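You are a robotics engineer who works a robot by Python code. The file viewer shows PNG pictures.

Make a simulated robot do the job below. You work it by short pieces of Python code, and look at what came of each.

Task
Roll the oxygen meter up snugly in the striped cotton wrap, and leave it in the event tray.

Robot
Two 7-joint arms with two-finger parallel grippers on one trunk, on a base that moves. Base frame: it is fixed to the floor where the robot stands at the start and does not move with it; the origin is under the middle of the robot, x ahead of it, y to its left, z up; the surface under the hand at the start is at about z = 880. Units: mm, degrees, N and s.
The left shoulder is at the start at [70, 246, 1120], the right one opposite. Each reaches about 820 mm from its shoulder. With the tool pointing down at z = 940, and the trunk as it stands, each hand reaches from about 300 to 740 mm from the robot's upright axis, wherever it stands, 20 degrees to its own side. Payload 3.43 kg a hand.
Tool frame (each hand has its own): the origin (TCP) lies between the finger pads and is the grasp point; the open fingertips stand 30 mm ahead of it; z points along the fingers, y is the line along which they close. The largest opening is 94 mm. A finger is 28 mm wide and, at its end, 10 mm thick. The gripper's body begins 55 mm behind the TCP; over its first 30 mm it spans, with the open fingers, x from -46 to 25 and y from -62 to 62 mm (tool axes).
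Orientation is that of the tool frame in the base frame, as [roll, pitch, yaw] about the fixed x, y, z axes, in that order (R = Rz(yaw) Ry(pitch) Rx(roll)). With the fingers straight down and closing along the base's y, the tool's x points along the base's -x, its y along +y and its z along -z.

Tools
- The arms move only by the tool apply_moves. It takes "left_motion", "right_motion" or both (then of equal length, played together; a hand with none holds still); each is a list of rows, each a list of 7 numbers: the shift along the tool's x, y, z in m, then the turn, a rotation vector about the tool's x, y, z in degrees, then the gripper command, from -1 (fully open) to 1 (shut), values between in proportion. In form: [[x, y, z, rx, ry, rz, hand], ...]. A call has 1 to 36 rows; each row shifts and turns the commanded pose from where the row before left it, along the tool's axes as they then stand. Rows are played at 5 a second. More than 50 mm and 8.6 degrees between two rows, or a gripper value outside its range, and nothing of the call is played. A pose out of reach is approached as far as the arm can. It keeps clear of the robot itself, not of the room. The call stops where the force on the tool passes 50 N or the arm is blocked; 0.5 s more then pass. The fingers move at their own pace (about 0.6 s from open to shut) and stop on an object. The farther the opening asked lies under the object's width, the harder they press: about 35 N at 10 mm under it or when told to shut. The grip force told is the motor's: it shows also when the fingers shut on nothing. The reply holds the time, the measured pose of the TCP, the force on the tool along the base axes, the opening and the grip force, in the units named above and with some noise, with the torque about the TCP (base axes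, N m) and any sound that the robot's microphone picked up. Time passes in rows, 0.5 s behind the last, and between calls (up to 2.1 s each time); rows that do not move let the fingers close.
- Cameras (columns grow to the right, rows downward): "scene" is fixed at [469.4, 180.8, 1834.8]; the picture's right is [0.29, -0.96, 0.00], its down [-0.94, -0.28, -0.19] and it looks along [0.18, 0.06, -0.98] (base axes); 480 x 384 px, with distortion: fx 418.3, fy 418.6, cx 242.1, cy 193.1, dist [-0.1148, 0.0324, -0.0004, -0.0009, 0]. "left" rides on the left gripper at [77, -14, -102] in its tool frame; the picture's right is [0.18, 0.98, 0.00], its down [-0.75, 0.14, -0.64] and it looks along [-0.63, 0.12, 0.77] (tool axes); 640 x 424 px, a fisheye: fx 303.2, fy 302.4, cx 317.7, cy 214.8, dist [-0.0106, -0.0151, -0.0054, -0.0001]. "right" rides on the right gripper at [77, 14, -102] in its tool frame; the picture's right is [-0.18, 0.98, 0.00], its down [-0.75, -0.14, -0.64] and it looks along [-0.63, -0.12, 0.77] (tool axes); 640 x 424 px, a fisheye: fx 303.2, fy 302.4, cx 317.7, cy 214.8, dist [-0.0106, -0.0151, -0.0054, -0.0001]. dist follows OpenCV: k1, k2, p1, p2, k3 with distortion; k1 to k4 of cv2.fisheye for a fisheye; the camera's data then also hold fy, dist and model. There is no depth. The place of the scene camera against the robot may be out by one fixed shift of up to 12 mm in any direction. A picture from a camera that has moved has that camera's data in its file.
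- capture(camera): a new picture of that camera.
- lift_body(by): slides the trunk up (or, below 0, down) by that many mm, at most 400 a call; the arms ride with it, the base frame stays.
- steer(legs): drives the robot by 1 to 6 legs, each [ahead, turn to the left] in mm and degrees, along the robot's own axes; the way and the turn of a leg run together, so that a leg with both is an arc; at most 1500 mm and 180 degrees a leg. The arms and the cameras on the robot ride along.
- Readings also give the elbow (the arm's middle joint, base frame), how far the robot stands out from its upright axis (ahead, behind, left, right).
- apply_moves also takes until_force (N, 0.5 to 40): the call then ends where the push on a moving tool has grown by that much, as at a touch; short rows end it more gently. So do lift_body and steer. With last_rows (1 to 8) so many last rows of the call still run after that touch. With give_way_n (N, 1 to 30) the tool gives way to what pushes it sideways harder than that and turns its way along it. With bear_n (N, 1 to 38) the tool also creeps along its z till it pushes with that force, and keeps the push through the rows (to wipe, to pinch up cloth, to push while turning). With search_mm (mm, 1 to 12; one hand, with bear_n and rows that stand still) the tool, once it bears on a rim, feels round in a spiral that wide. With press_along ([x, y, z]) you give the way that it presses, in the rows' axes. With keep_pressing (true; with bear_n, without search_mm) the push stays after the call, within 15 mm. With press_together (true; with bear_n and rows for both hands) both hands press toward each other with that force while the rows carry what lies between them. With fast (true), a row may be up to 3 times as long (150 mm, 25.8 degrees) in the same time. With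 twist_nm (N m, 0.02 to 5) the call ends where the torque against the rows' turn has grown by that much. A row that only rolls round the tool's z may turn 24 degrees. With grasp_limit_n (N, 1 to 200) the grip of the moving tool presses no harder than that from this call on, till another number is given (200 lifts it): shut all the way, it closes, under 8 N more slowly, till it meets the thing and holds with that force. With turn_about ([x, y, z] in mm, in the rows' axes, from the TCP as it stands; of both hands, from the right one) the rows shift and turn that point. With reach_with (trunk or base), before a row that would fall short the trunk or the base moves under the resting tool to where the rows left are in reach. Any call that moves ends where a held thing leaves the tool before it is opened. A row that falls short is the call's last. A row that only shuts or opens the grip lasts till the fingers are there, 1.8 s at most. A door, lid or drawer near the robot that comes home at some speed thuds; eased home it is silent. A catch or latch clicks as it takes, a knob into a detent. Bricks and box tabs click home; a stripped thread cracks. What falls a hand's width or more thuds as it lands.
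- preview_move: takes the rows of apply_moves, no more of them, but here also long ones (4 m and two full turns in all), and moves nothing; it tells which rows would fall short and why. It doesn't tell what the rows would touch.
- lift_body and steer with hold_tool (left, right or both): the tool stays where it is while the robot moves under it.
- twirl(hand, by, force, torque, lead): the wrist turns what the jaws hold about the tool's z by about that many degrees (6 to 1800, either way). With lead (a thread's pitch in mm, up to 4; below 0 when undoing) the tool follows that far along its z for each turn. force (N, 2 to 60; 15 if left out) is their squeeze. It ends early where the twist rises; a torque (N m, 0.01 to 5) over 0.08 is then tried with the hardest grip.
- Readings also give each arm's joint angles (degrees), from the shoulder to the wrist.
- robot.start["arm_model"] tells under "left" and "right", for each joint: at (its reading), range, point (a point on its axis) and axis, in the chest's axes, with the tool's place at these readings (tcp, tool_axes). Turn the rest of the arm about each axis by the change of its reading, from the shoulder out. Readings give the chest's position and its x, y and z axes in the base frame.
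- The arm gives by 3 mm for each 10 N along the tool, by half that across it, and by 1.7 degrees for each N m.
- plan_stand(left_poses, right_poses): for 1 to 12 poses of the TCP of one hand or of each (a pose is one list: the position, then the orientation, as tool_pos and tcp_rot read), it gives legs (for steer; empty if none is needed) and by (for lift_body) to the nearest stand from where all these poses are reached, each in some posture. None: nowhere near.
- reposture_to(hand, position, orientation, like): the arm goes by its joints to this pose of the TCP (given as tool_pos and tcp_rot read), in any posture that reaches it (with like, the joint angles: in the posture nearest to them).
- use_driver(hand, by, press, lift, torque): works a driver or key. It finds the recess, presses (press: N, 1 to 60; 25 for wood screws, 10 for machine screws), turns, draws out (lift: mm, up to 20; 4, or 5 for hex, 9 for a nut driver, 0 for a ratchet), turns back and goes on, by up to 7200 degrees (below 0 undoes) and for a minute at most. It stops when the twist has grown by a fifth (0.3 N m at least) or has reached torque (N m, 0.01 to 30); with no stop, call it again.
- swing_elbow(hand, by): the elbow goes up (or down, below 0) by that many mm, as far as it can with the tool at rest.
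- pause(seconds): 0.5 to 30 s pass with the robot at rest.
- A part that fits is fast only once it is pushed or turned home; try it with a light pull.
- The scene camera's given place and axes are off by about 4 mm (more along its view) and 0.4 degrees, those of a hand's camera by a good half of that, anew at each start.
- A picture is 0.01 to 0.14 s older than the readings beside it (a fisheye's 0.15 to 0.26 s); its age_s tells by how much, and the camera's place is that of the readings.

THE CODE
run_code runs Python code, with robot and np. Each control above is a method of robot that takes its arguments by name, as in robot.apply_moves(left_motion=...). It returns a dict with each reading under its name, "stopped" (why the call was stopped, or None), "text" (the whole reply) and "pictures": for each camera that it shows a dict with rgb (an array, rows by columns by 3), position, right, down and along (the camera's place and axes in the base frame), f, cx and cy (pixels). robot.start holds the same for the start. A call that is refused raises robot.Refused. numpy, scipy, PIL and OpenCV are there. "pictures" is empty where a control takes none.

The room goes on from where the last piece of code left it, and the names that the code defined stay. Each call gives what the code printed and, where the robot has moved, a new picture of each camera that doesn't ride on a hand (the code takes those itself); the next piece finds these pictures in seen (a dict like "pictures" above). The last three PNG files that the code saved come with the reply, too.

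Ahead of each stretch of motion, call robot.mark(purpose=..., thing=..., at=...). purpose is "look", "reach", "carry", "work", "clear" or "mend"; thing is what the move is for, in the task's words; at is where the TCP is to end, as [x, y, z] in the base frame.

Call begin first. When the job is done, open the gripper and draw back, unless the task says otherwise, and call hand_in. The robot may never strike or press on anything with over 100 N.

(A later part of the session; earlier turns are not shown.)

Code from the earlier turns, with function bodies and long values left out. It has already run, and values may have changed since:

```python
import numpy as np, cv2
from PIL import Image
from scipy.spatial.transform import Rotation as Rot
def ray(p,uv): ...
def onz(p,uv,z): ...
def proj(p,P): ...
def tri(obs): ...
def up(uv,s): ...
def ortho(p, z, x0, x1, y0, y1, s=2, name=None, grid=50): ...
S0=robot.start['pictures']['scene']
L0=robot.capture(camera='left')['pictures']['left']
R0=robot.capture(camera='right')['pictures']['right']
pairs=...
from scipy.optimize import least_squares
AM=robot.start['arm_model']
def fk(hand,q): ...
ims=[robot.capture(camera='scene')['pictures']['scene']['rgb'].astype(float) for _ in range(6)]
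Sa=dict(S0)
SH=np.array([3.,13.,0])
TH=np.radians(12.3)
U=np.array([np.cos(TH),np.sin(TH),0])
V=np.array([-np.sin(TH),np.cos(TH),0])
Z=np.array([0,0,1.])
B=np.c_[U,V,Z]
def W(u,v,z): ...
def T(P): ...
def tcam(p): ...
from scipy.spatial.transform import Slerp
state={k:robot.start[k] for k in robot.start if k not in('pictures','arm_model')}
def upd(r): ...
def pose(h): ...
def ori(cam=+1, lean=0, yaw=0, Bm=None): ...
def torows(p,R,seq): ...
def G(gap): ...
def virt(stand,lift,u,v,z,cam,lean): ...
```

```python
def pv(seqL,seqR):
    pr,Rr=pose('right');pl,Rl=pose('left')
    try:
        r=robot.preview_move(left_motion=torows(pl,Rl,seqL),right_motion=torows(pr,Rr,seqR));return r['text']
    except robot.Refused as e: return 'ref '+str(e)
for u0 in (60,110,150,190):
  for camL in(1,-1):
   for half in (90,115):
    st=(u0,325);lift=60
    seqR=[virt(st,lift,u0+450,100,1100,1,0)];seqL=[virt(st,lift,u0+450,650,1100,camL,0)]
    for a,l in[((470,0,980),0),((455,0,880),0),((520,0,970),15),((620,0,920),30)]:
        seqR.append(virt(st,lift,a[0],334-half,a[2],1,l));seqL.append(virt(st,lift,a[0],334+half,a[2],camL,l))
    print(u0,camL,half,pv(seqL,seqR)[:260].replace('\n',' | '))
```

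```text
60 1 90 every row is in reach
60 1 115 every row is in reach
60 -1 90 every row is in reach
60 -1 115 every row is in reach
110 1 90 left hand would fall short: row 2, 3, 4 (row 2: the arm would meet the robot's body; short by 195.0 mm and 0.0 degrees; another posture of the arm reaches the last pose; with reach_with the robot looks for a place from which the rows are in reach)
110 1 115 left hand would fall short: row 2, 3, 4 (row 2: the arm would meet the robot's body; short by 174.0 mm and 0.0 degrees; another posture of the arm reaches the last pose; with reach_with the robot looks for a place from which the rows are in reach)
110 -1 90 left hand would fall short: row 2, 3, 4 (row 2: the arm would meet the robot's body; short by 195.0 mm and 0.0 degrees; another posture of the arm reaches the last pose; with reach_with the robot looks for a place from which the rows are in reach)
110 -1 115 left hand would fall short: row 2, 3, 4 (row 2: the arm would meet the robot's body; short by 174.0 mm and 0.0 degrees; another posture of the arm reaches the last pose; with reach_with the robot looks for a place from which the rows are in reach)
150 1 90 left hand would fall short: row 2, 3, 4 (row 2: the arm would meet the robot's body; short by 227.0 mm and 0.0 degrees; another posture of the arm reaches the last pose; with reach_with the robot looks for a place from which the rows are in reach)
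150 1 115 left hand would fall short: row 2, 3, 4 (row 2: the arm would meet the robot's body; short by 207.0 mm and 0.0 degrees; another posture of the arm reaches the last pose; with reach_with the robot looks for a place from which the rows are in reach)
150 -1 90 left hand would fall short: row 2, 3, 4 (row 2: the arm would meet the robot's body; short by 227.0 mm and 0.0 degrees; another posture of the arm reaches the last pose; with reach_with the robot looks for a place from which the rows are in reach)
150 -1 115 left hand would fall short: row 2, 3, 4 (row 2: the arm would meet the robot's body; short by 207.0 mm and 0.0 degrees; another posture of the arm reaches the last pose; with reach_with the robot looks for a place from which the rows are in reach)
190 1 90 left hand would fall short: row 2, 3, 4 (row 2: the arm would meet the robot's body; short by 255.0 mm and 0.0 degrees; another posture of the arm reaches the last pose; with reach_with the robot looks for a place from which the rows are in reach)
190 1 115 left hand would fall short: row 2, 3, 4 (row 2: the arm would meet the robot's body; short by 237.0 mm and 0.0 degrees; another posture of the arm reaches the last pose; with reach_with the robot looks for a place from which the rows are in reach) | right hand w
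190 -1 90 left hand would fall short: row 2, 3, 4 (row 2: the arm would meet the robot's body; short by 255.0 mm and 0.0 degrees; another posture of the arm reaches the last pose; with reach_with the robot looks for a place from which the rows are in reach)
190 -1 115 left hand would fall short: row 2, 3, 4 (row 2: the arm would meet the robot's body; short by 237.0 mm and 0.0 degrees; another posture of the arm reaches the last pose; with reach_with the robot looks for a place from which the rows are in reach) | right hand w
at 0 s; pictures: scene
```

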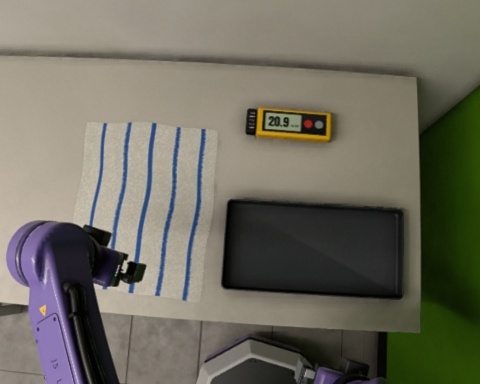

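```python
def ik(h,p,R,q0,w=0.02,qref=None):
    rg=np.array(AM[h]['range']);qref=np.array(q0 if qref is None else qref,float)
    def f(q):
        pp,RR,_=fk(h,q)
        return np.r_[pp-p,300*Rot.from_matrix(R.T@RR).as_rotvec(),w*(q-qref)]
    s=least_squares(f,np.clip(q0,rg[:,0]+4,rg[:,1]-4),bounds=(rg[:,0]+3,rg[:,1]-3))
    return s.x,np.linalg.norm(s.fun[:6]),fk(h,s.x)[2][3]
path=[((470,0,980),0),((455,0,880),0),((520,0,970),20),((620,0,920),45),((750,0,980),10),((820,0,880),0),((700,0,1080),-10),((600,0,1000),-25),((530,0,900),-25)]
for st,lift in(((180,310),80),):
  for h,cam,q0,s in(('left',1,[110,30,-85,120,-90,-110,-120],1),('left',-1,[110,30,-85,120,-90,-110,47],1),('right',1,[110,30,85,120,90,110,-47],-1),('right',-1,[110,30,85,120,90,110,120],-1)):
    print(h,cam);q=np.array(q0,float)
    for a,l in path:
        p,R,_=virt(st,lift,a[0],334+s*90,a[2],cam,l)
        q,e,el=ik(h,p-[0,0,1120],R,q);print(a,l,q.round(),round(e,1),(el+[0,0,1120+lift]).round())
```

```text
left 1
(470, 0, 980) 0 [  77.  -20.  -56.  141. -161. -161. -148.] 337.3 [ 340.  170. 1122.]
(455, 0, 880) 0 [  77.  -20.  -31.  141. -161. -138. -169.] 295.6 [ 335.  162. 1114.]
(520, 0, 970) 20 [  72.  -20.  -61.  141. -161. -161. -141.] 397.1 [ 332.  172. 1097.]
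(620, 0, 920) 45 [  72.  -16. -121.    5. -161. -161.   -4.] 82.7 [ 346.  189. 1129.]
(750, 0, 980) 10 [  79.  -20. -144.   22. -157. -149.  -22.] 59.9 [ 348.  164. 1172.]
(820, 0, 880) 0 [  65.  -20. -144.   39. -161. -133.  -44.] 79.9 [ 332.  164. 1105.]
(700, 0, 1080) -10 [ 100.  -19. -144.    5. -161. -142.  -19.] 155.3 [ 341.  169. 1272.]
(600, 0, 1000) -25 [  94.  -20. -144.    5. -161. -140.  -18.] 297.0 [ 346.  164. 1244.]
(530, 0, 900) -25 [  81.  -20. -144.    5. -161. -136.  -21.] 359.4 [ 348.  164. 1179.]
left -1
(470, 0, 980) 0 [  77.  -20.  -56.  141. -161. -161.   32.] 337.3 [ 340.  170. 1122.]
(455, 0, 880) 0 [ 153.  -19.   28.  141. -161.    8.  -79.] 3.2 [ 215.  137. 1428.]
(520, 0, 970) 20 [ 159.  -20.   13.  126. -161.   56. -113.] 42.7 [ 195.  141. 1441.]
(620, 0, 920) 45 [ 124.  -20.   -7.   92. -161.   82. -127.] 126.3 [ 314.  151. 1327.]
(750, 0, 980) 10 [ 132.  -20.   -9.   81. -161.   69. -122.] 73.2 [ 294.  152. 1360.]
(820, 0, 880) 0 [  88.  -20.  -45.   20. -161.   91. -111.] 26.7 [ 348.  167. 1168.]
(700, 0, 1080) -10 [ 103.  -20.  -69.    5. -161.  135. -126.] 155.2 [ 347.  174. 1254.]
(600, 0, 1000) -25 [  94.  -20.  -62.    5. -161.  119. -114.] 292.6 [ 351.  172. 1205.]
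(530, 0, 900) -25 [  75.  -20.  -57.    5. -161.  100. -103.] 341.1 [ 337.  170. 1113.]
right 1
(470, 0, 980) 0 [104.  37.  79. 137.  67.  96. -20.] 0.0 [ 313. -397. 1254.]
(455, 0, 880) 0 [ 93.  33.  67. 136.  50.  88. -11.] 0.0 [ 327. -382. 1201.]
(520, 0, 970) 20 [ 96.  34.  80. 114.  79. 104. -45.] 0.0 [ 324. -386. 1223.]
(620, 0, 920) 45 [ 88.  12.  69.  60.  85. 129. -91.] 0.0 [ 358. -279. 1181.]
(750, 0, 980) 10 [ 98.  13.  76.  61.  75. 109. -80.] 0.0 [ 357. -286. 1231.]
(820, 0, 880) 0 [ 86.   4.  76.  40.  71.  92. -81.] 0.0 [ 359. -236. 1170.]
(700, 0, 1080) -10 [109.  29.  83.  97.  65. 105. -56.] 0.0 [ 323. -362. 1284.]
(600, 0, 1000) -25 [103.  37.  79. 131.  40. 100. -24.] 0.0 [ 314. -398. 1249.]
(530, 0, 900) -25 [ 92.  32.  67. 139.  20. 100.  -8.] 0.0 [ 329. -379. 1198.]
right -1
(470, 0, 980) 0 [102.  37.  80. 137.  65.  98. 159.] 0.0 [ 314. -397. 1248.]
(455, 0, 880) 0 [ 91.  34.  68. 136.  49.  89. 168.] 0.0 [ 326. -384. 1195.]
(520, 0, 970) 20 [ 95.  35.  81. 114.  78. 105. 134.] 0.0 [ 324. -387. 1218.]
(620, 0, 920) 45 [ 88.  12.  70.  60.  84. 130.  89.] 0.0 [ 358. -280. 1179.]
(750, 0, 980) 10 [ 97.  14.  77.  61.  73. 110. 100.] 0.0 [ 357. -286. 1229.]
(820, 0, 880) 0 [85.  4. 77. 40. 70. 93. 99.] 0.0 [ 359. -237. 1169.]
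(700, 0, 1080) -10 [108.  29.  84.  97.  64. 106. 124.] 0.0 [ 324. -362. 1281.]
(600, 0, 1000) -25 [102.  37.  80. 131.  39. 101. 155.] 0.0 [ 314. -398. 1245.]
(530, 0, 900) -25 [ 89.  34.  69. 139.  17. 103. 169.] 0.0 [ 326. -384. 1184.]
at 0 s; pictures: none, as the robot has not moved
```

```python
for st,lift in(((180,310),80),):
  for h,cam,q0,s in(('left',1,[104,37,79,137,67,96,150],1),('left',-1,[104,37,79,137,67,96,-20],1),('left',1,[104,37,79,137,-67,-96,-20],1),('left',-1,[104,37,79,137,-67,-96,-20],1)):
    print(h,cam,q0);q=np.array(q0,float)
    for a,l in path:
        p,R,_=virt(st,lift,a[0],334+s*90,a[2],cam,l)
        q,e,el=ik(h,p-[0,0,1120],R,q);print(a,l,q.round(),round(e,1),(el+[0,0,1120+lift]).round())
# self-motion of the left arm at its present pose
p,R,_=fk('left',AM['left']['at']);q=np.array(AM['left']['at'])
for j3 in range(-37,100,12):
    def f(x):
        qq=np.r_[x[:2],j3,x[2:]];pp,RR,_=fk('left',qq);return np.r_[pp-p,300*Rot.from_matrix(R.T@RR).as_rotvec()]
    s=least_squares(f,np.delete(q,2));q=np.r_[s.x[:2],j3,s.x[2:]];print(q.round(),(fk('left',q)[2][3]+[0,0,1120]).round())
```

```text
left 1 [104, 37, 79, 137, 67, 96, 150]
(470, 0, 980) 0 [114.  45.  69. 141.  73.  90. 155.] 9.2 [ 277.  433. 1282.]
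(455, 0, 880) 0 [104.  41.  56. 141.  55.  78. 168.] 3.3 [ 303.  416. 1240.]
(520, 0, 970) 20 [107.  42.  69. 119.  86.  98. 130.] 0.0 [ 298.  418. 1258.]
(620, 0, 920) 45 [ 94.  18.  61.  66.  92. 125.  87.] 0.0 [ 354.  309. 1203.]
(750, 0, 980) 10 [103.  20.  68.  67.  82. 105.  99.] 0.0 [ 347.  318. 1251.]
(820, 0, 880) 0 [90. 11. 68. 48. 79. 88. 99.] 0.0 [ 359.  276. 1187.]
(700, 0, 1080) -10 [116.  36.  75. 101.  71.  99. 122.] 0.0 [ 298.  395. 1303.]
(600, 0, 1000) -25 [110.  47.  71. 137.  44.  92. 155.] 0.0 [ 277.  439. 1267.]
(530, 0, 900) -25 [ 95.  42.  63. 141.  20.  95. 169.] 15.7 [ 305.  418. 1206.]
left -1 [104, 37, 79, 137, 67, 96, -20]
(470, 0, 980) 0 [115.  45.  68. 141.  73.  89. -25.] 9.1 [ 277.  432. 1285.]
(455, 0, 880) 0 [104.  40.  55. 141.  55.  78. -12.] 3.3 [ 304.  414. 1243.]
(520, 0, 970) 20 [107.  41.  68. 119.  86.  98. -50.] 0.0 [ 298.  417. 1260.]
(620, 0, 920) 45 [ 94.  18.  61.  66.  92. 125. -93.] 0.0 [ 354.  309. 1204.]
(750, 0, 980) 10 [103.  20.  68.  67.  83. 104. -81.] 0.0 [ 347.  318. 1252.]
(820, 0, 880) 0 [ 90.  11.  68.  48.  79.  87. -81.] 0.0 [ 359.  276. 1188.]
(700, 0, 1080) -10 [116.  36.  74. 101.  72.  99. -58.] 0.0 [ 298.  394. 1305.]
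(600, 0, 1000) -25 [111.  47.  71. 137.  44.  92. -25.] 0.0 [ 277.  439. 1269.]
(530, 0, 900) -25 [105.  36.  54. 141.  27.  86.  -2.] 15.7 [ 313.  399. 1249.]
left 1 [104, 37, 79, 137, -67, -96, -20]
(470, 0, 980) 0 [117.  45.  67. 141. -54. -88.  27.] 9.2 [ 276.  431. 1291.]
(455, 0, 880) 0 [103.  41.  56. 141. -81. -79.  32.] 3.4 [ 303.  416. 1238.]
(520, 0, 970) 20 [107.  42.  68. 119. -34. -98.  10.] 0.0 [ 298.  418. 1259.]
(620, 0, 920) 45 [  91.   19.   66.   66.   -3. -128.   -2.] 0.0 [ 353.  315. 1191.]
(750, 0, 980) 10 [ 100.   21.   73.   67.  -35. -108.  -13.] 0.0 [ 348.  322. 1239.]
(820, 0, 880) 0 [ 89.  12.  71.  48. -52. -89. -29.] 0.0 [ 359.  278. 1183.]
(700, 0, 1080) -10 [119.  36.  71. 101. -47. -96.   1.] 0.0 [ 294.  392. 1315.]
(600, 0, 1000) -25 [115.  46.  67. 137. -81. -88.  29.] 0.0 [ 275.  435. 1285.]
(530, 0, 900) -25 [ 111.   32.   49.  141. -103.  -80.   50.] 15.7 [ 316.  382. 1276.]
left -1 [104, 37, 79, 137, -67, -96, -20]
(470, 0, 980) 0 [  85.   48.   94.  141.  -53. -114. -140.] 9.2 [ 283.  443. 1184.]
(455, 0, 880) 0 [  71.   49.   84.  141.  -80. -105. -144.] 3.3 [ 269.  446. 1129.]
(520, 0, 970) 20 [  85.   45.   92.  119.  -36. -117. -156.] 0.0 [ 296.  428. 1179.]
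(620, 0, 920) 45 [  80.   22.   84.   66.   -7. -141. -168.] 0.0 [ 346.  325. 1150.]
(750, 0, 980) 10 [  73.   18.  119.   67.  -51. -145. -169.] 0.0 [ 345.  311. 1129.]
(820, 0, 880) 0 [  53.    6.  144.   68.  -84. -153. -169.] 74.4 [ 315.  259. 1044.]
(700, 0, 1080) -10 [  73.   30.  125.  101.  -48. -151. -147.] 0.0 [ 327.  368. 1141.]
(600, 0, 1000) -25 [  51.   40.  125.  137.  -77. -143. -141.] 0.0 [ 264.  415. 1063.]
(530, 0, 900) -25 [  40.   45.  109.  141. -106. -127. -144.] 15.7 [ 223.  430. 1035.]
[167. -12. -37.  97.  47. -96.  -9.] [ 158.  203. 1394.]
[174.   0. -25.  97.  30. -93.   3.] [ 125.  261. 1406.]
[180.  16. -13.  97.  13. -96.  18.] [ 100.  332. 1397.]
[ 182.   33.   -1.   97.   -0. -104.   35.] [  91.  403. 1365.]
[ 180.   47.   11.   97.   -8. -115.   50.] [  98.  453. 1323.]
[ 175.   57.   23.   97.  -10. -126.   63.] [ 110.  482. 1286.]
[ 168.   63.   35.   97.  -10. -135.   72.] [ 123.  497. 1257.]
[ 160.   67.   47.   97.   -8. -143.   81.] [ 134.  505. 1236.]
[ 150.   70.   59.   97.   -5. -151.   89.] [ 144.  510. 1219.]
[ 140.   72.   71.   97.   -0. -159.   97.] [ 153.  512. 1205.]
[ 130.   72.   83.   97.   10. -172.  111.] [ 161.  513. 1193.]
[ 120.   73.   95.   98.   15. -180.  119.] [ 165.  515. 1178.]
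at 0 s; pictures: none, as the robot has not moved
```

```python
print(T(onz(S0,up([(80,918),(75,932),(5,940),(5,912)],3),0)))
print(T(onz(R0,up([(1030,3),(1140,25),(565,120),(480,240),(545,3),(620,0)],2),0)))
ortho(tcam(R0),0,-200,900,-600,1200,.7,'f_r.png',grid=100)
ortho(tcam(Sa),0,-200,900,-600,1200,.7,'f_s.png',grid=100)
ortho(tcam(L0),0,-200,900,-400,1600,.7,'f_l.png',grid=100)
print(W(185,320,0))
```

```text
[[ 276.2 1011.1    0. ]
 [ 255.4 1015.7    0. ]
 [ 232.2 1122.2    0. ]
 [ 272.3 1128.7    0. ]]
[[ 450.9  839.3    0. ]
 [ 516.9 1242.1    0. ]
 [ 433.5 -259.3    0. ]
 [ 598.7 -553.     0. ]
 [ 185.  -188.5    0. ]
 [ 242.   -54.6    0. ]]
[112.6 352.1   0. ]
at 0 s; pictures: f_r.png, f_s.png, f_l.png
```

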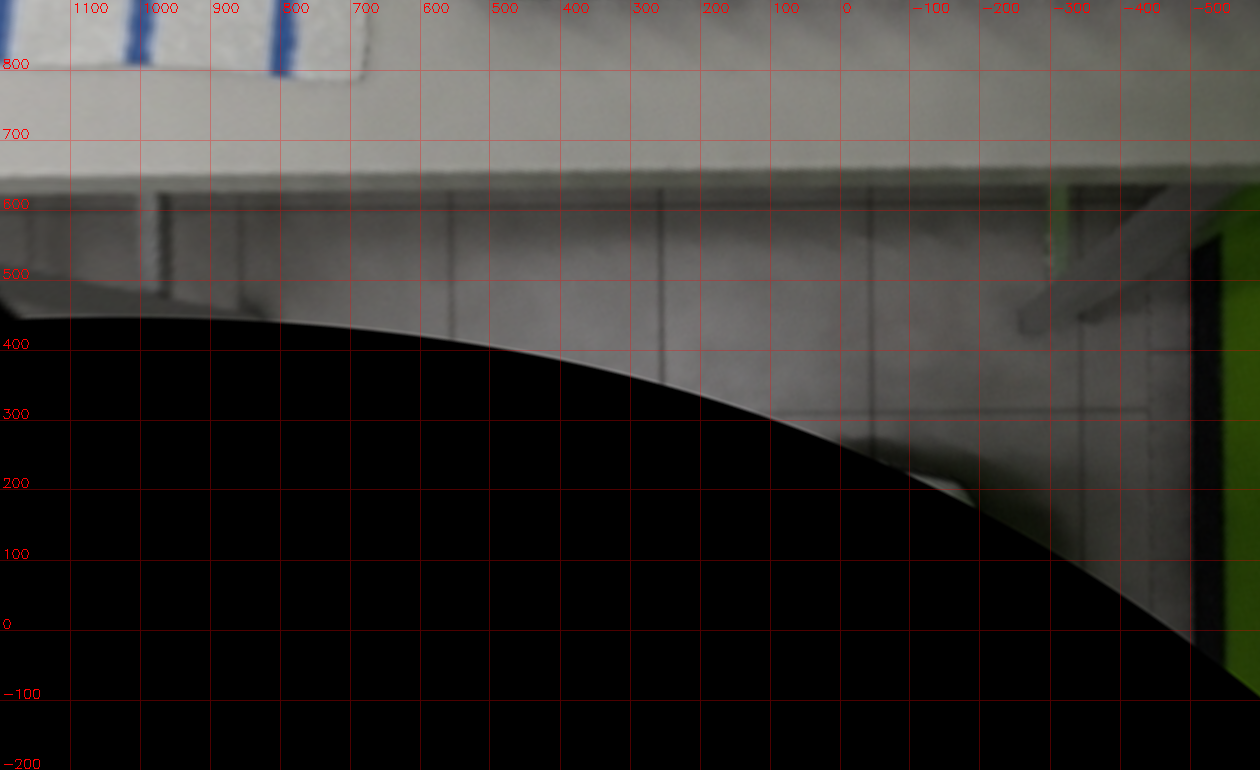

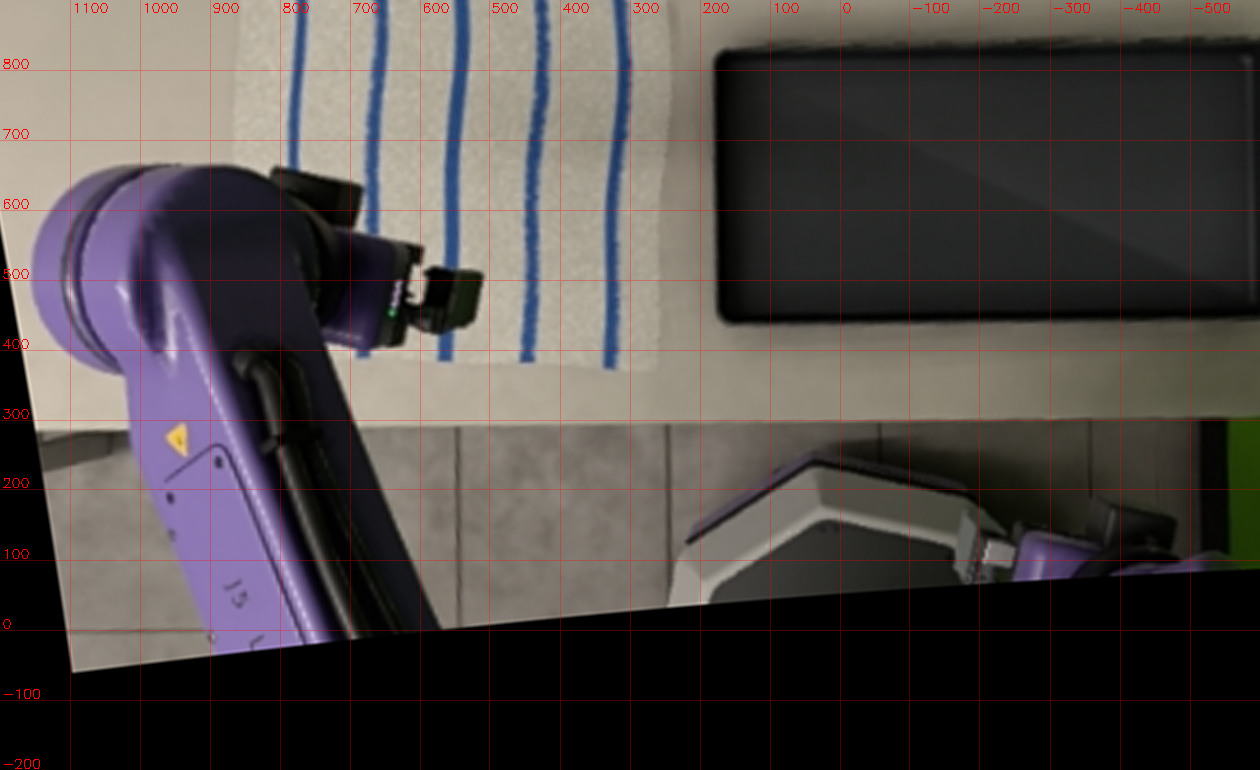

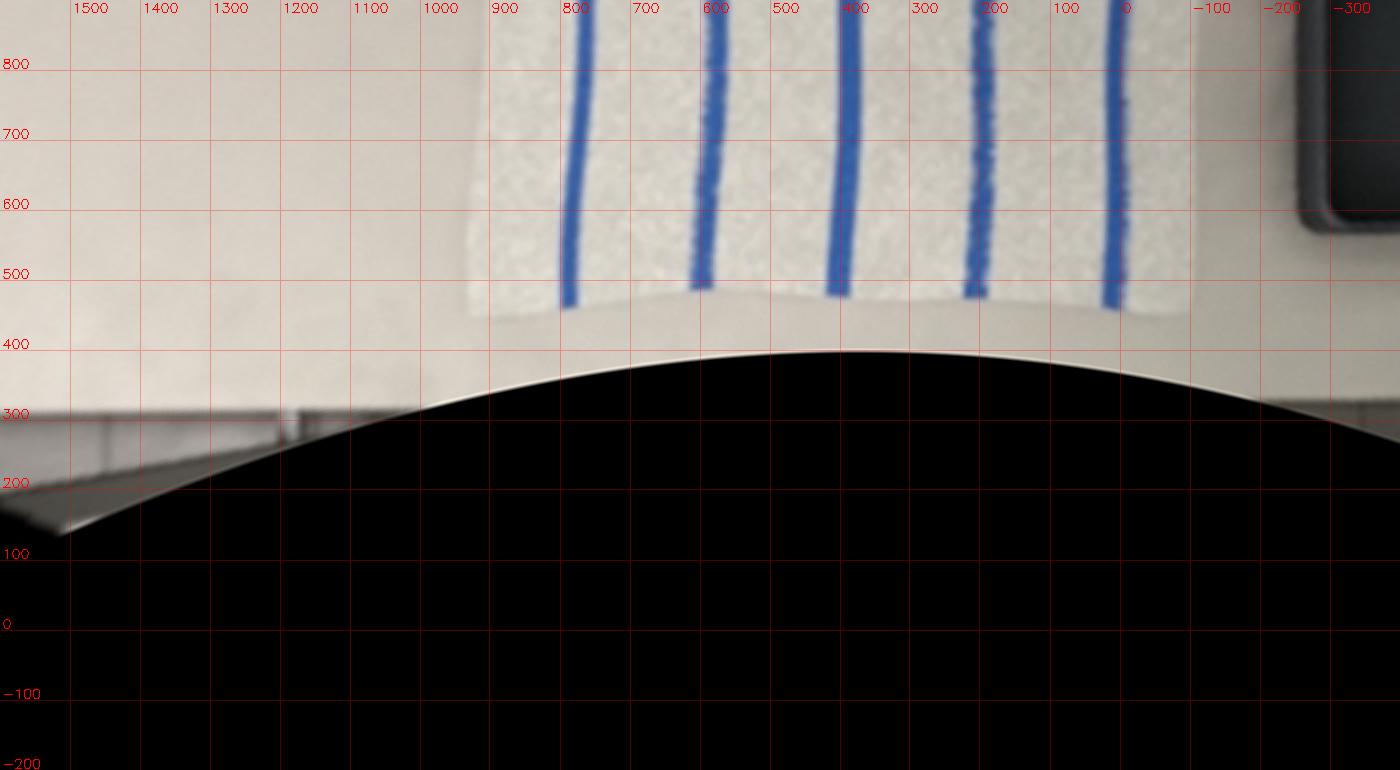

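```python
def show(r,keys=('time','stopped','robot x, y, heading')):
    upd(r);print({k:r.get(k) for k in keys})
    for h in('left','right'):
        p,R=pose(h);Rt=B.T@R
        print(h,'tcp',T(p),'tip',T(p+30*R[:,2]),'z',np.round(Rt[:,2],3).tolist(),'x',np.round(Rt[:,0],3).tolist(),'F',T(r[h+'_force']),'gap',r[h+'_finger_gap'],r[h+'_gripper_force'],'q',np.round(r[h+'_joint angles']),'el',T(r[h+'_elbow']).round())
    ex=[l for l in r['text'].split('\n') if not l.startswith(('left_','right_','time','trunk','robot x','stands','chest'))]
    print(ex,'chest',T(r['chest position']))
    return r
robot.mark(purpose='reach',thing='oxygen meter',at=W(859,6,916).tolist())
r=show(robot.steer(legs=[[0,72.3],[260,0]]))
```

```text
{'time': 5.6, 'stopped': None, 'robot x, y, heading': [58.3, 248.1, 76.6]}
left tcp [ -67.7  791.5 1174.1] tip [ -67.8  791.5 1144.1] z [-0.002, -0.001, -1.0] x [-0.431, -0.903, 0.002] F [-0.3 -0.  -0.6] gap 94.3 0.0 q [167. -12. -37.  97.  47. -96.  -9.] el [  -2.  463. 1392.]
right tcp [ 258.1  561.  1156.9] tip [ 258.1  560.9 1126.9] z [-0.001, -0.002, -1.0] x [-0.429, -0.903, 0.002] F [-0.  -0.2  0.3] gap 94.0 0.0 q [ 130.   20.   89.  100.   90.  117. -137.] el [ 521.  358. 1299.]
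[] chest [ 112.9  234.1 1119.8]
at 6 s; pictures: scene
```

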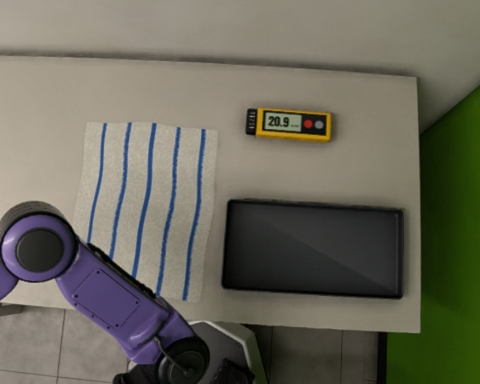

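```python
r=show(robot.steer(legs=[[66,0],[55,-62]]))
print(r['stands out'],r['trunk travel left (down, up)'])
Rc=robot.capture(camera='right')['pictures']['right'];Lc=robot.capture(camera='left')['pictures']['left']
ortho(tcam(Rc),880,380,940,-330,560,1.4,'o_r.png');ortho(tcam(Lc),880,380,940,-130,760,1.4,'o_l.png')
```

```text
{'time': 9.6, 'stopped': None, 'robot x, y, heading': [107.1, 350.2, 13.0]}
left tcp [ 602.3  727.7 1176.4] tip [ 602.3  727.7 1146.4] z [-0.0, 0.0, -1.0] x [-1.0, -0.014, 0.0] F [-0.7  1.  -0.4] gap 94.3 0.1 q [167. -12. -37.  97.  47. -96.  -9.] el [ 338.  525. 1392.]
right tcp [ 540.8  334.  1158.6] tip [ 540.7  334.  1128.6] z [-0.002, 0.002, -1.0] x [-1.0, -0.016, 0.002] F [ 0.2 -0.1 -0.3] gap 94.0 0.0 q [ 130.   20.   89.  100.   90.  117. -137.] el [ 476.    7. 1298.]
[] chest [ 182.6  320.  1120.3]
[474.0, 272.0, 465.0, 372.0] [-700.0, 140.0]
at 10 s; pictures: scene, o_r.png, o_l.png
```

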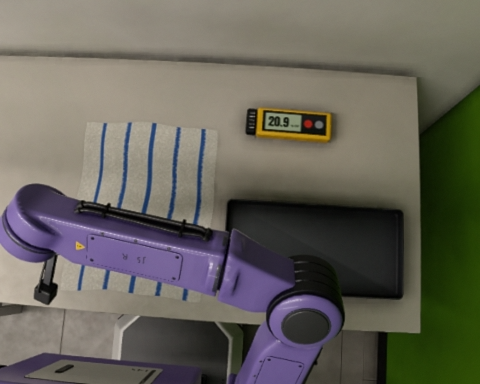

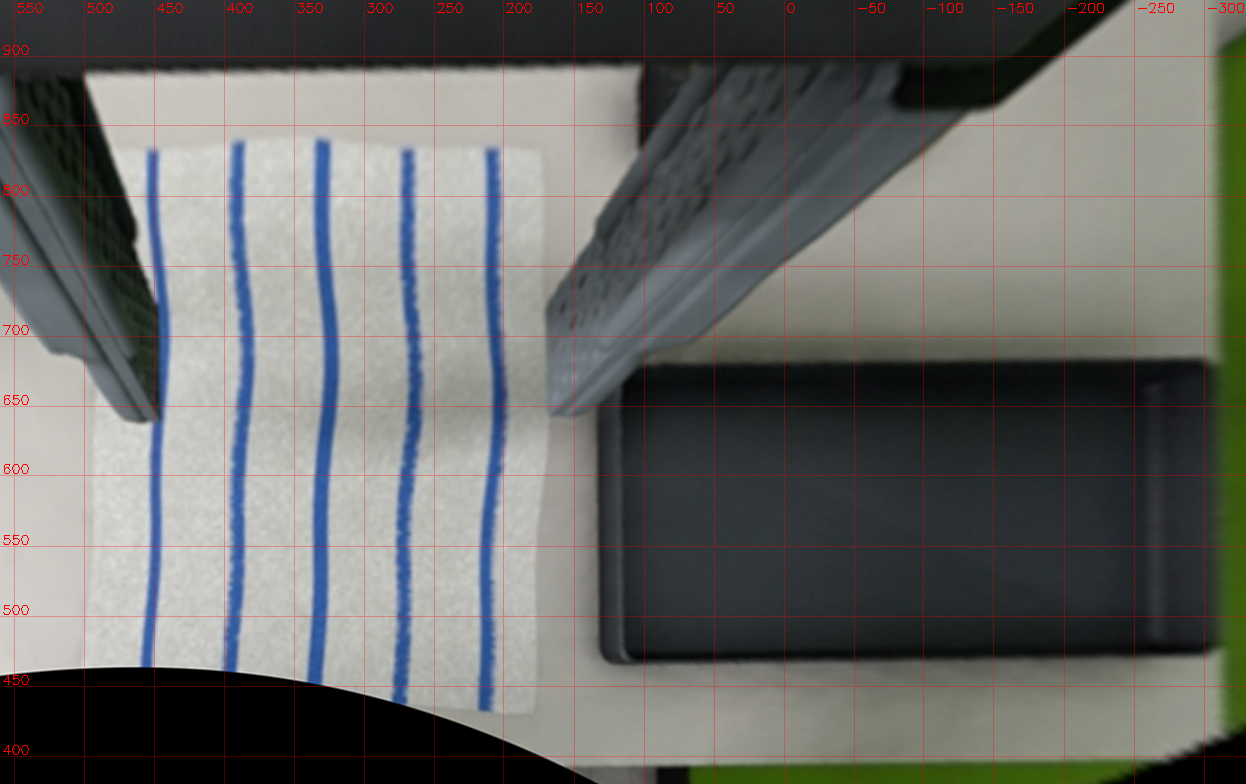

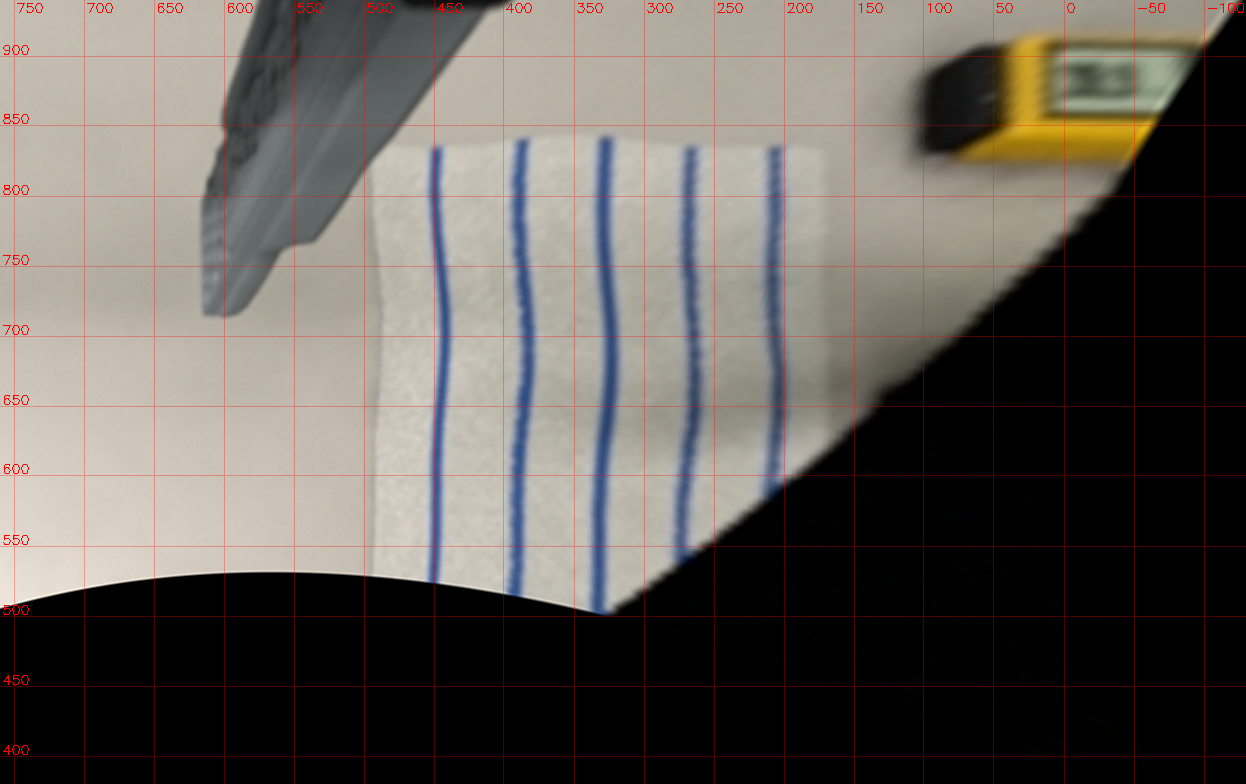

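```python
from scipy.interpolate import PchipInterpolator, CubicSpline
def tp(u,v,z,lean=0,yaw=0,cam=1):
    R=ori(cam,lean,yaw);return W(u,v,z)-30*R[:,2],R
gcmd={'left':-1.,'right':-1.}
def dense(h,wps,N=400,spline=True):
    # wps: list of (p,R,g); returns dense samples along a smooth path from the present pose
    p0,R0=pose(h);P=np.array([p0]+[w[0] for w in wps]);Rs=Rot.from_matrix([R0]+[w[1] for w in wps]);g=np.array([gcmd[h]]+[w[2] for w in wps])
    return P,Rs,g
def plan(left=None,right=None,step=40,ang=7.5,n=None,ease=True,hold=0):
    H={h:dense(h,w) for h,w in(('left',left),('right',right)) if w}
    k=len(next(iter(H.values()))[0])
    seg=np.zeros(k-1)
    for P,Rs,g in H.values():
        seg=np.maximum(seg,np.maximum(np.linalg.norm(np.diff(P,axis=0),axis=1)/step,np.degrees((Rs[:-1].inv()*Rs[1:]).magnitude())/ang))
    seg=np.maximum(seg,.3);t=np.r_[0,np.cumsum(seg)]
    n0=n or int(np.ceil(t[-1]+(2 if ease else 0)))
    while True:
        w=np.ones(n0)
        if ease and n0>=5: w[0]=w[-1]=.35;w[1]=w[-2]=.75
        s=np.cumsum(w)/w.sum()*t[-1];s[-1]=t[-1];out={};ok=True
        for h,(P,Rs,g) in H.items():
            PP=PchipInterpolator(t,P)(s);RR=Slerp(t,Rs)(s).as_matrix();gg=np.interp(s,t,g)
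            rows=torows(*pose(h),list(zip(PP,RR,gg)));a=np.array(rows)
            if np.linalg.norm(a[:,:3],axis=1).max()>.049 or np.linalg.norm(a[:,3:6],axis=1).max()>8.5: ok=False
            out[h+'_motion']=rows+[[0,0,0,0,0,0,rows[-1][6]]]*hold
        if ok: return out
        n0+=1
def run(m,check=True,**kw):
    if check:
        t=robot.preview_move(**m)['text']
        if 'every row is in reach' not in t: print('NOT RUN',t);return None
    r=robot.apply_moves(**m,**kw)
    for k in m: gcmd[k.split('_')[0]]=m[k][-1][6]
    return show(r)
def cap(c,name=None,s=2):
    p=robot.capture(camera=c)['pictures'][c]
    if name: Image.fromarray(p['rgb']).resize((p['rgb'].shape[1]*s,p['rgb'].shape[0]*s),Image.LANCZOS).save(name)
    return p
robot.mark(purpose='reach',thing='oxygen meter',at=W(856,6,917).tolist())
m=plan(right=[(*tp(856,6,950),-1)]);print(len(m['right_motion']))
r=run(m)
Rm=cap('right','r.png')
ortho(tcam(Rm),913,780,940,-130,130,4,'o_r.png',grid=20);
```

```text
15
{'time': 13.2, 'stopped': None, 'robot x, y, heading': [107.1, 350.2, 13.0]}
left tcp [ 602.5  727.5 1176.4] tip [ 602.5  727.5 1146.4] z [-0.0, 0.0, -1.0] x [-1.0, -0.014, 0.0] F [-0.3 -0.4  0.6] gap 94.3 0.1 q [167. -12. -37.  97.  47. -96.  -9.] el [ 338.  525. 1392.]
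right tcp [855.1   5.5 978.4] tip [855.    5.4 948.4] z [-0.003, -0.002, -1.0] x [0.0, 1.0, -0.002] F [ 1.   1.6 -0.2] gap 94.0 0.0 q [ 104.   28.   65.   42.   78.  106. -112.] el [ 524.  -33. 1170.]
["right joints allow a turn about the tool's z of: [290.0, -60.0]"] chest [ 183.   319.7 1120.3]
at 13 s; pictures: scene, r.png, o_r.png
```

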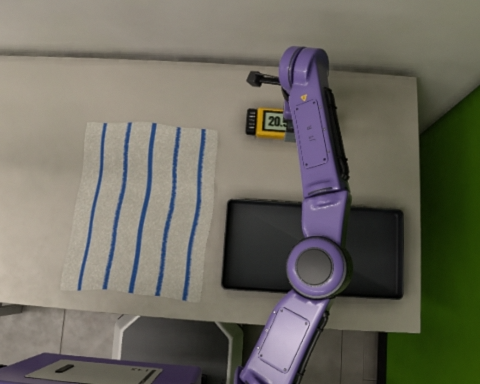

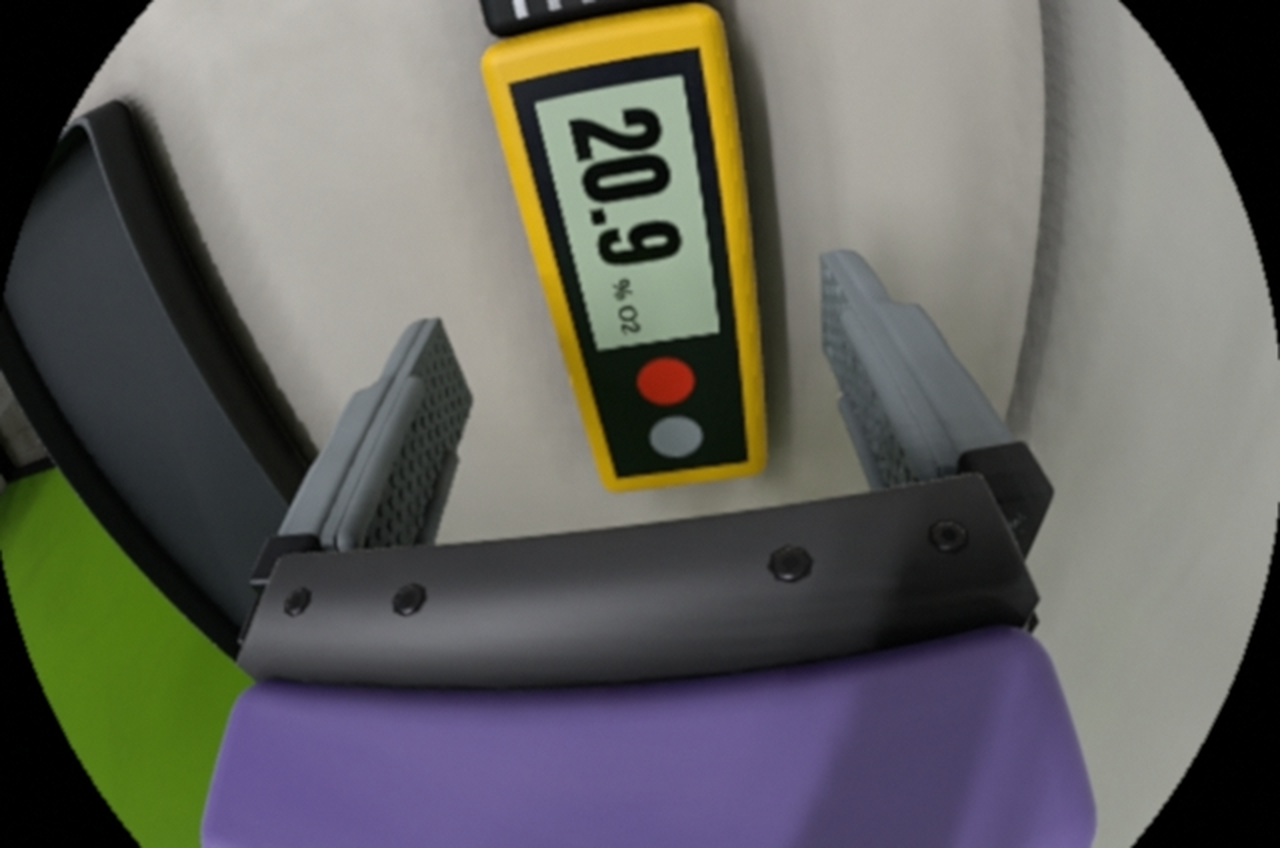

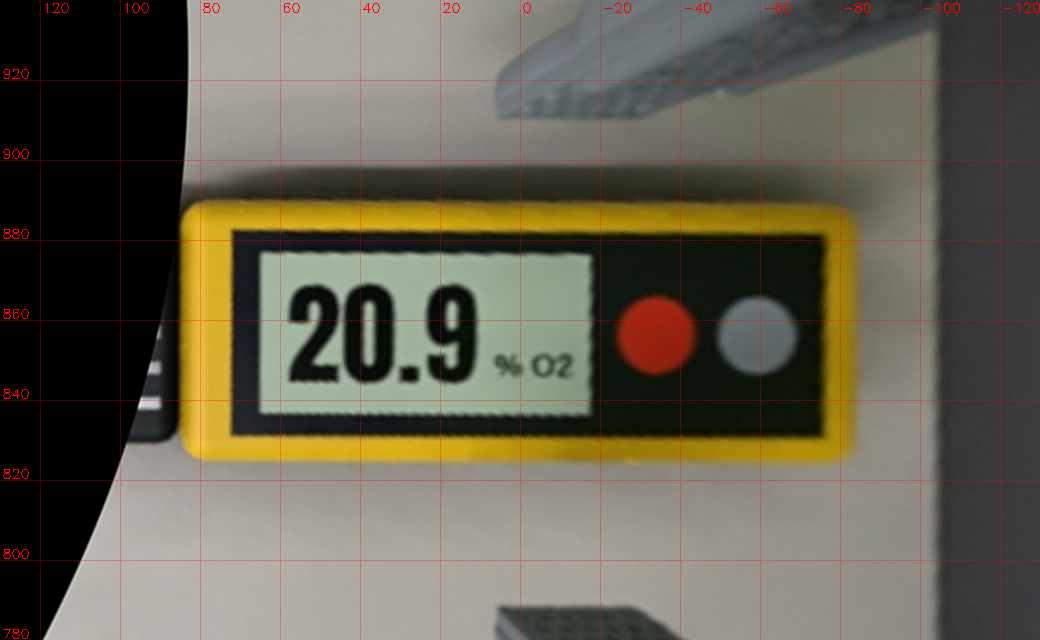

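```python
m=plan(right=[(*tp(857.3,11,889),G(84))],step=20)
m['right_motion']+= [[0,0,0,0,0,0,G(55)]]
r=run(m)
cap('right','r.png');
```

```text
{'time': 15.0, 'stopped': None, 'robot x, y, heading': [107.1, 350.2, 13.0]}
left tcp [ 602.4  727.4 1176.5] tip [ 602.4  727.4 1146.5] z [-0.0, 0.0, -1.0] x [-1.0, -0.014, 0.0] F [0.2 0.3 0.3] gap 94.3 0.0 q [167. -12. -37.  97.  47. -96.  -9.] el [ 338.  525. 1392.]
right tcp [858.9  11.1 920.5] tip [859.   11.1 890.5] z [0.005, -0.0, -1.0] x [0.0, 1.0, 0.0] F [-1.   0.   0.3] gap 67.4 34.8 q [  98.   28.   67.   42.   79.   99. -108.] el [ 525.  -33. 1145.]
["right joints allow a turn about the tool's z of: [280.0, -60.0]"] chest [ 182.9  319.6 1120.3]
at 15 s; pictures: scene, r.png
```

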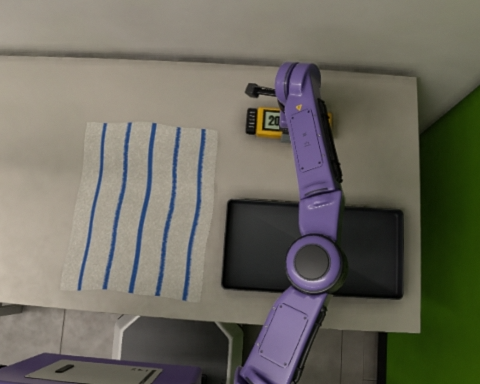

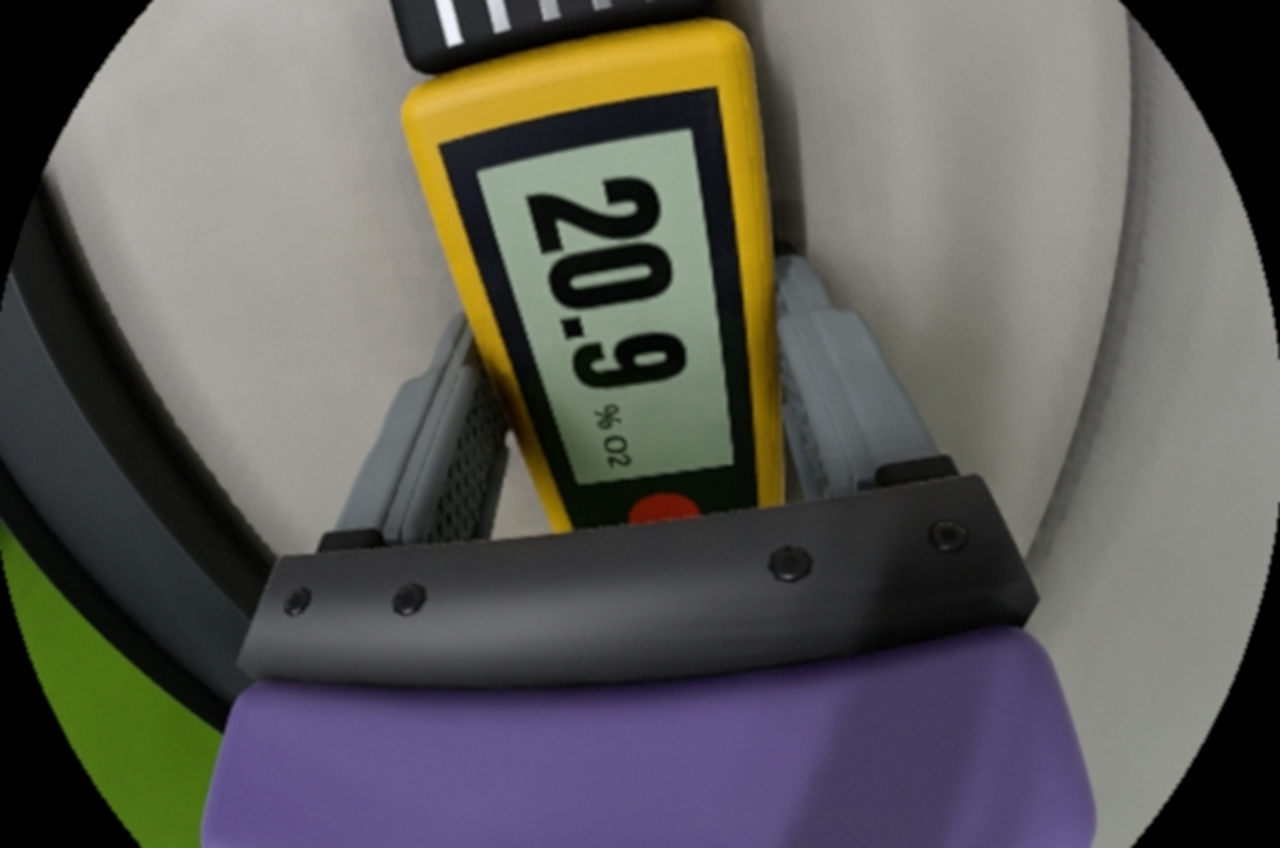

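```python
def scene(n=4):
    ims=[robot.capture(camera='scene')['pictures']['scene']['rgb'].astype(float) for _ in range(n)]
    s=dict(S0);s['rgb']=np.mean(ims,0).astype(np.uint8);s['position']=S0['position']+SH;return s
SH=np.array([3.,13.,0])+W(-3.5,0,0)
ortho(tcam(scene()),881,390,880,120,560,2.2,'cloth.png')
robot.mark(purpose='carry',thing='oxygen meter',at=W(582,333,922).tolist())
r=show(robot.lift_body(by=110))
m=plan(right=[(*tp(582,333,935,yaw=-.3),G(55))],hold=3)
r=run(m)
Rm=cap('right','r.png')
```

```text
{'time': 17.0, 'stopped': None, 'robot x, y, heading': [107.1, 350.2, 13.0]}
left tcp [ 602.8  728.7 1284.5] tip [ 602.8  728.7 1254.5] z [-0.0, 0.0, -1.0] x [-1.0, -0.014, 0.0] F [ 1.   0.4 -0.1] gap 94.3 0.2 q [167. -12. -37.  97.  47. -96.  -9.] el [ 337.  526. 1507.]
right tcp [ 858.9   10.2 1029.3] tip [859.   10.2 999.3] z [0.003, -0.0, -1.0] x [0.0, 1.0, 0.0] F [-0.  -0.1 -3.2] gap 67.4 34.5 q [  97.   28.   69.   42.   77.   99. -108.] el [ 524.  -35. 1253.]
[] chest [ 183.8  318.7 1229.9]
{'time': 20.3, 'stopped': None, 'robot x, y, heading': [107.1, 350.2, 13.0]}
left tcp [ 602.7  729.2 1284.8] tip [ 602.7  729.2 1254.8] z [-0.0, 0.0, -1.0] x [-1.0, -0.014, 0.0] F [-1.3  0.7 -0.3] gap 94.3 0.1 q [167. -12. -37.  97.  47. -96.  -9.] el [ 336.  524. 1505.]
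right tcp [582.9 334.  967.9] tip [582.8 334.  937.9] z [-0.003, 0.0, -1.0] x [0.005, 1.0, 0.0] F [ 0.1 -0.4 -2.2] gap 67.4 34.9 q [ 94.  19.  75. 106.  63.  90. -29.] el [ 538.    9. 1240.]
["right joints allow a turn about the tool's z of: [260.0, -140.0]"] chest [ 183.2  318.9 1229.4]
at 20 s; pictures: scene, cloth.png, r.png
```

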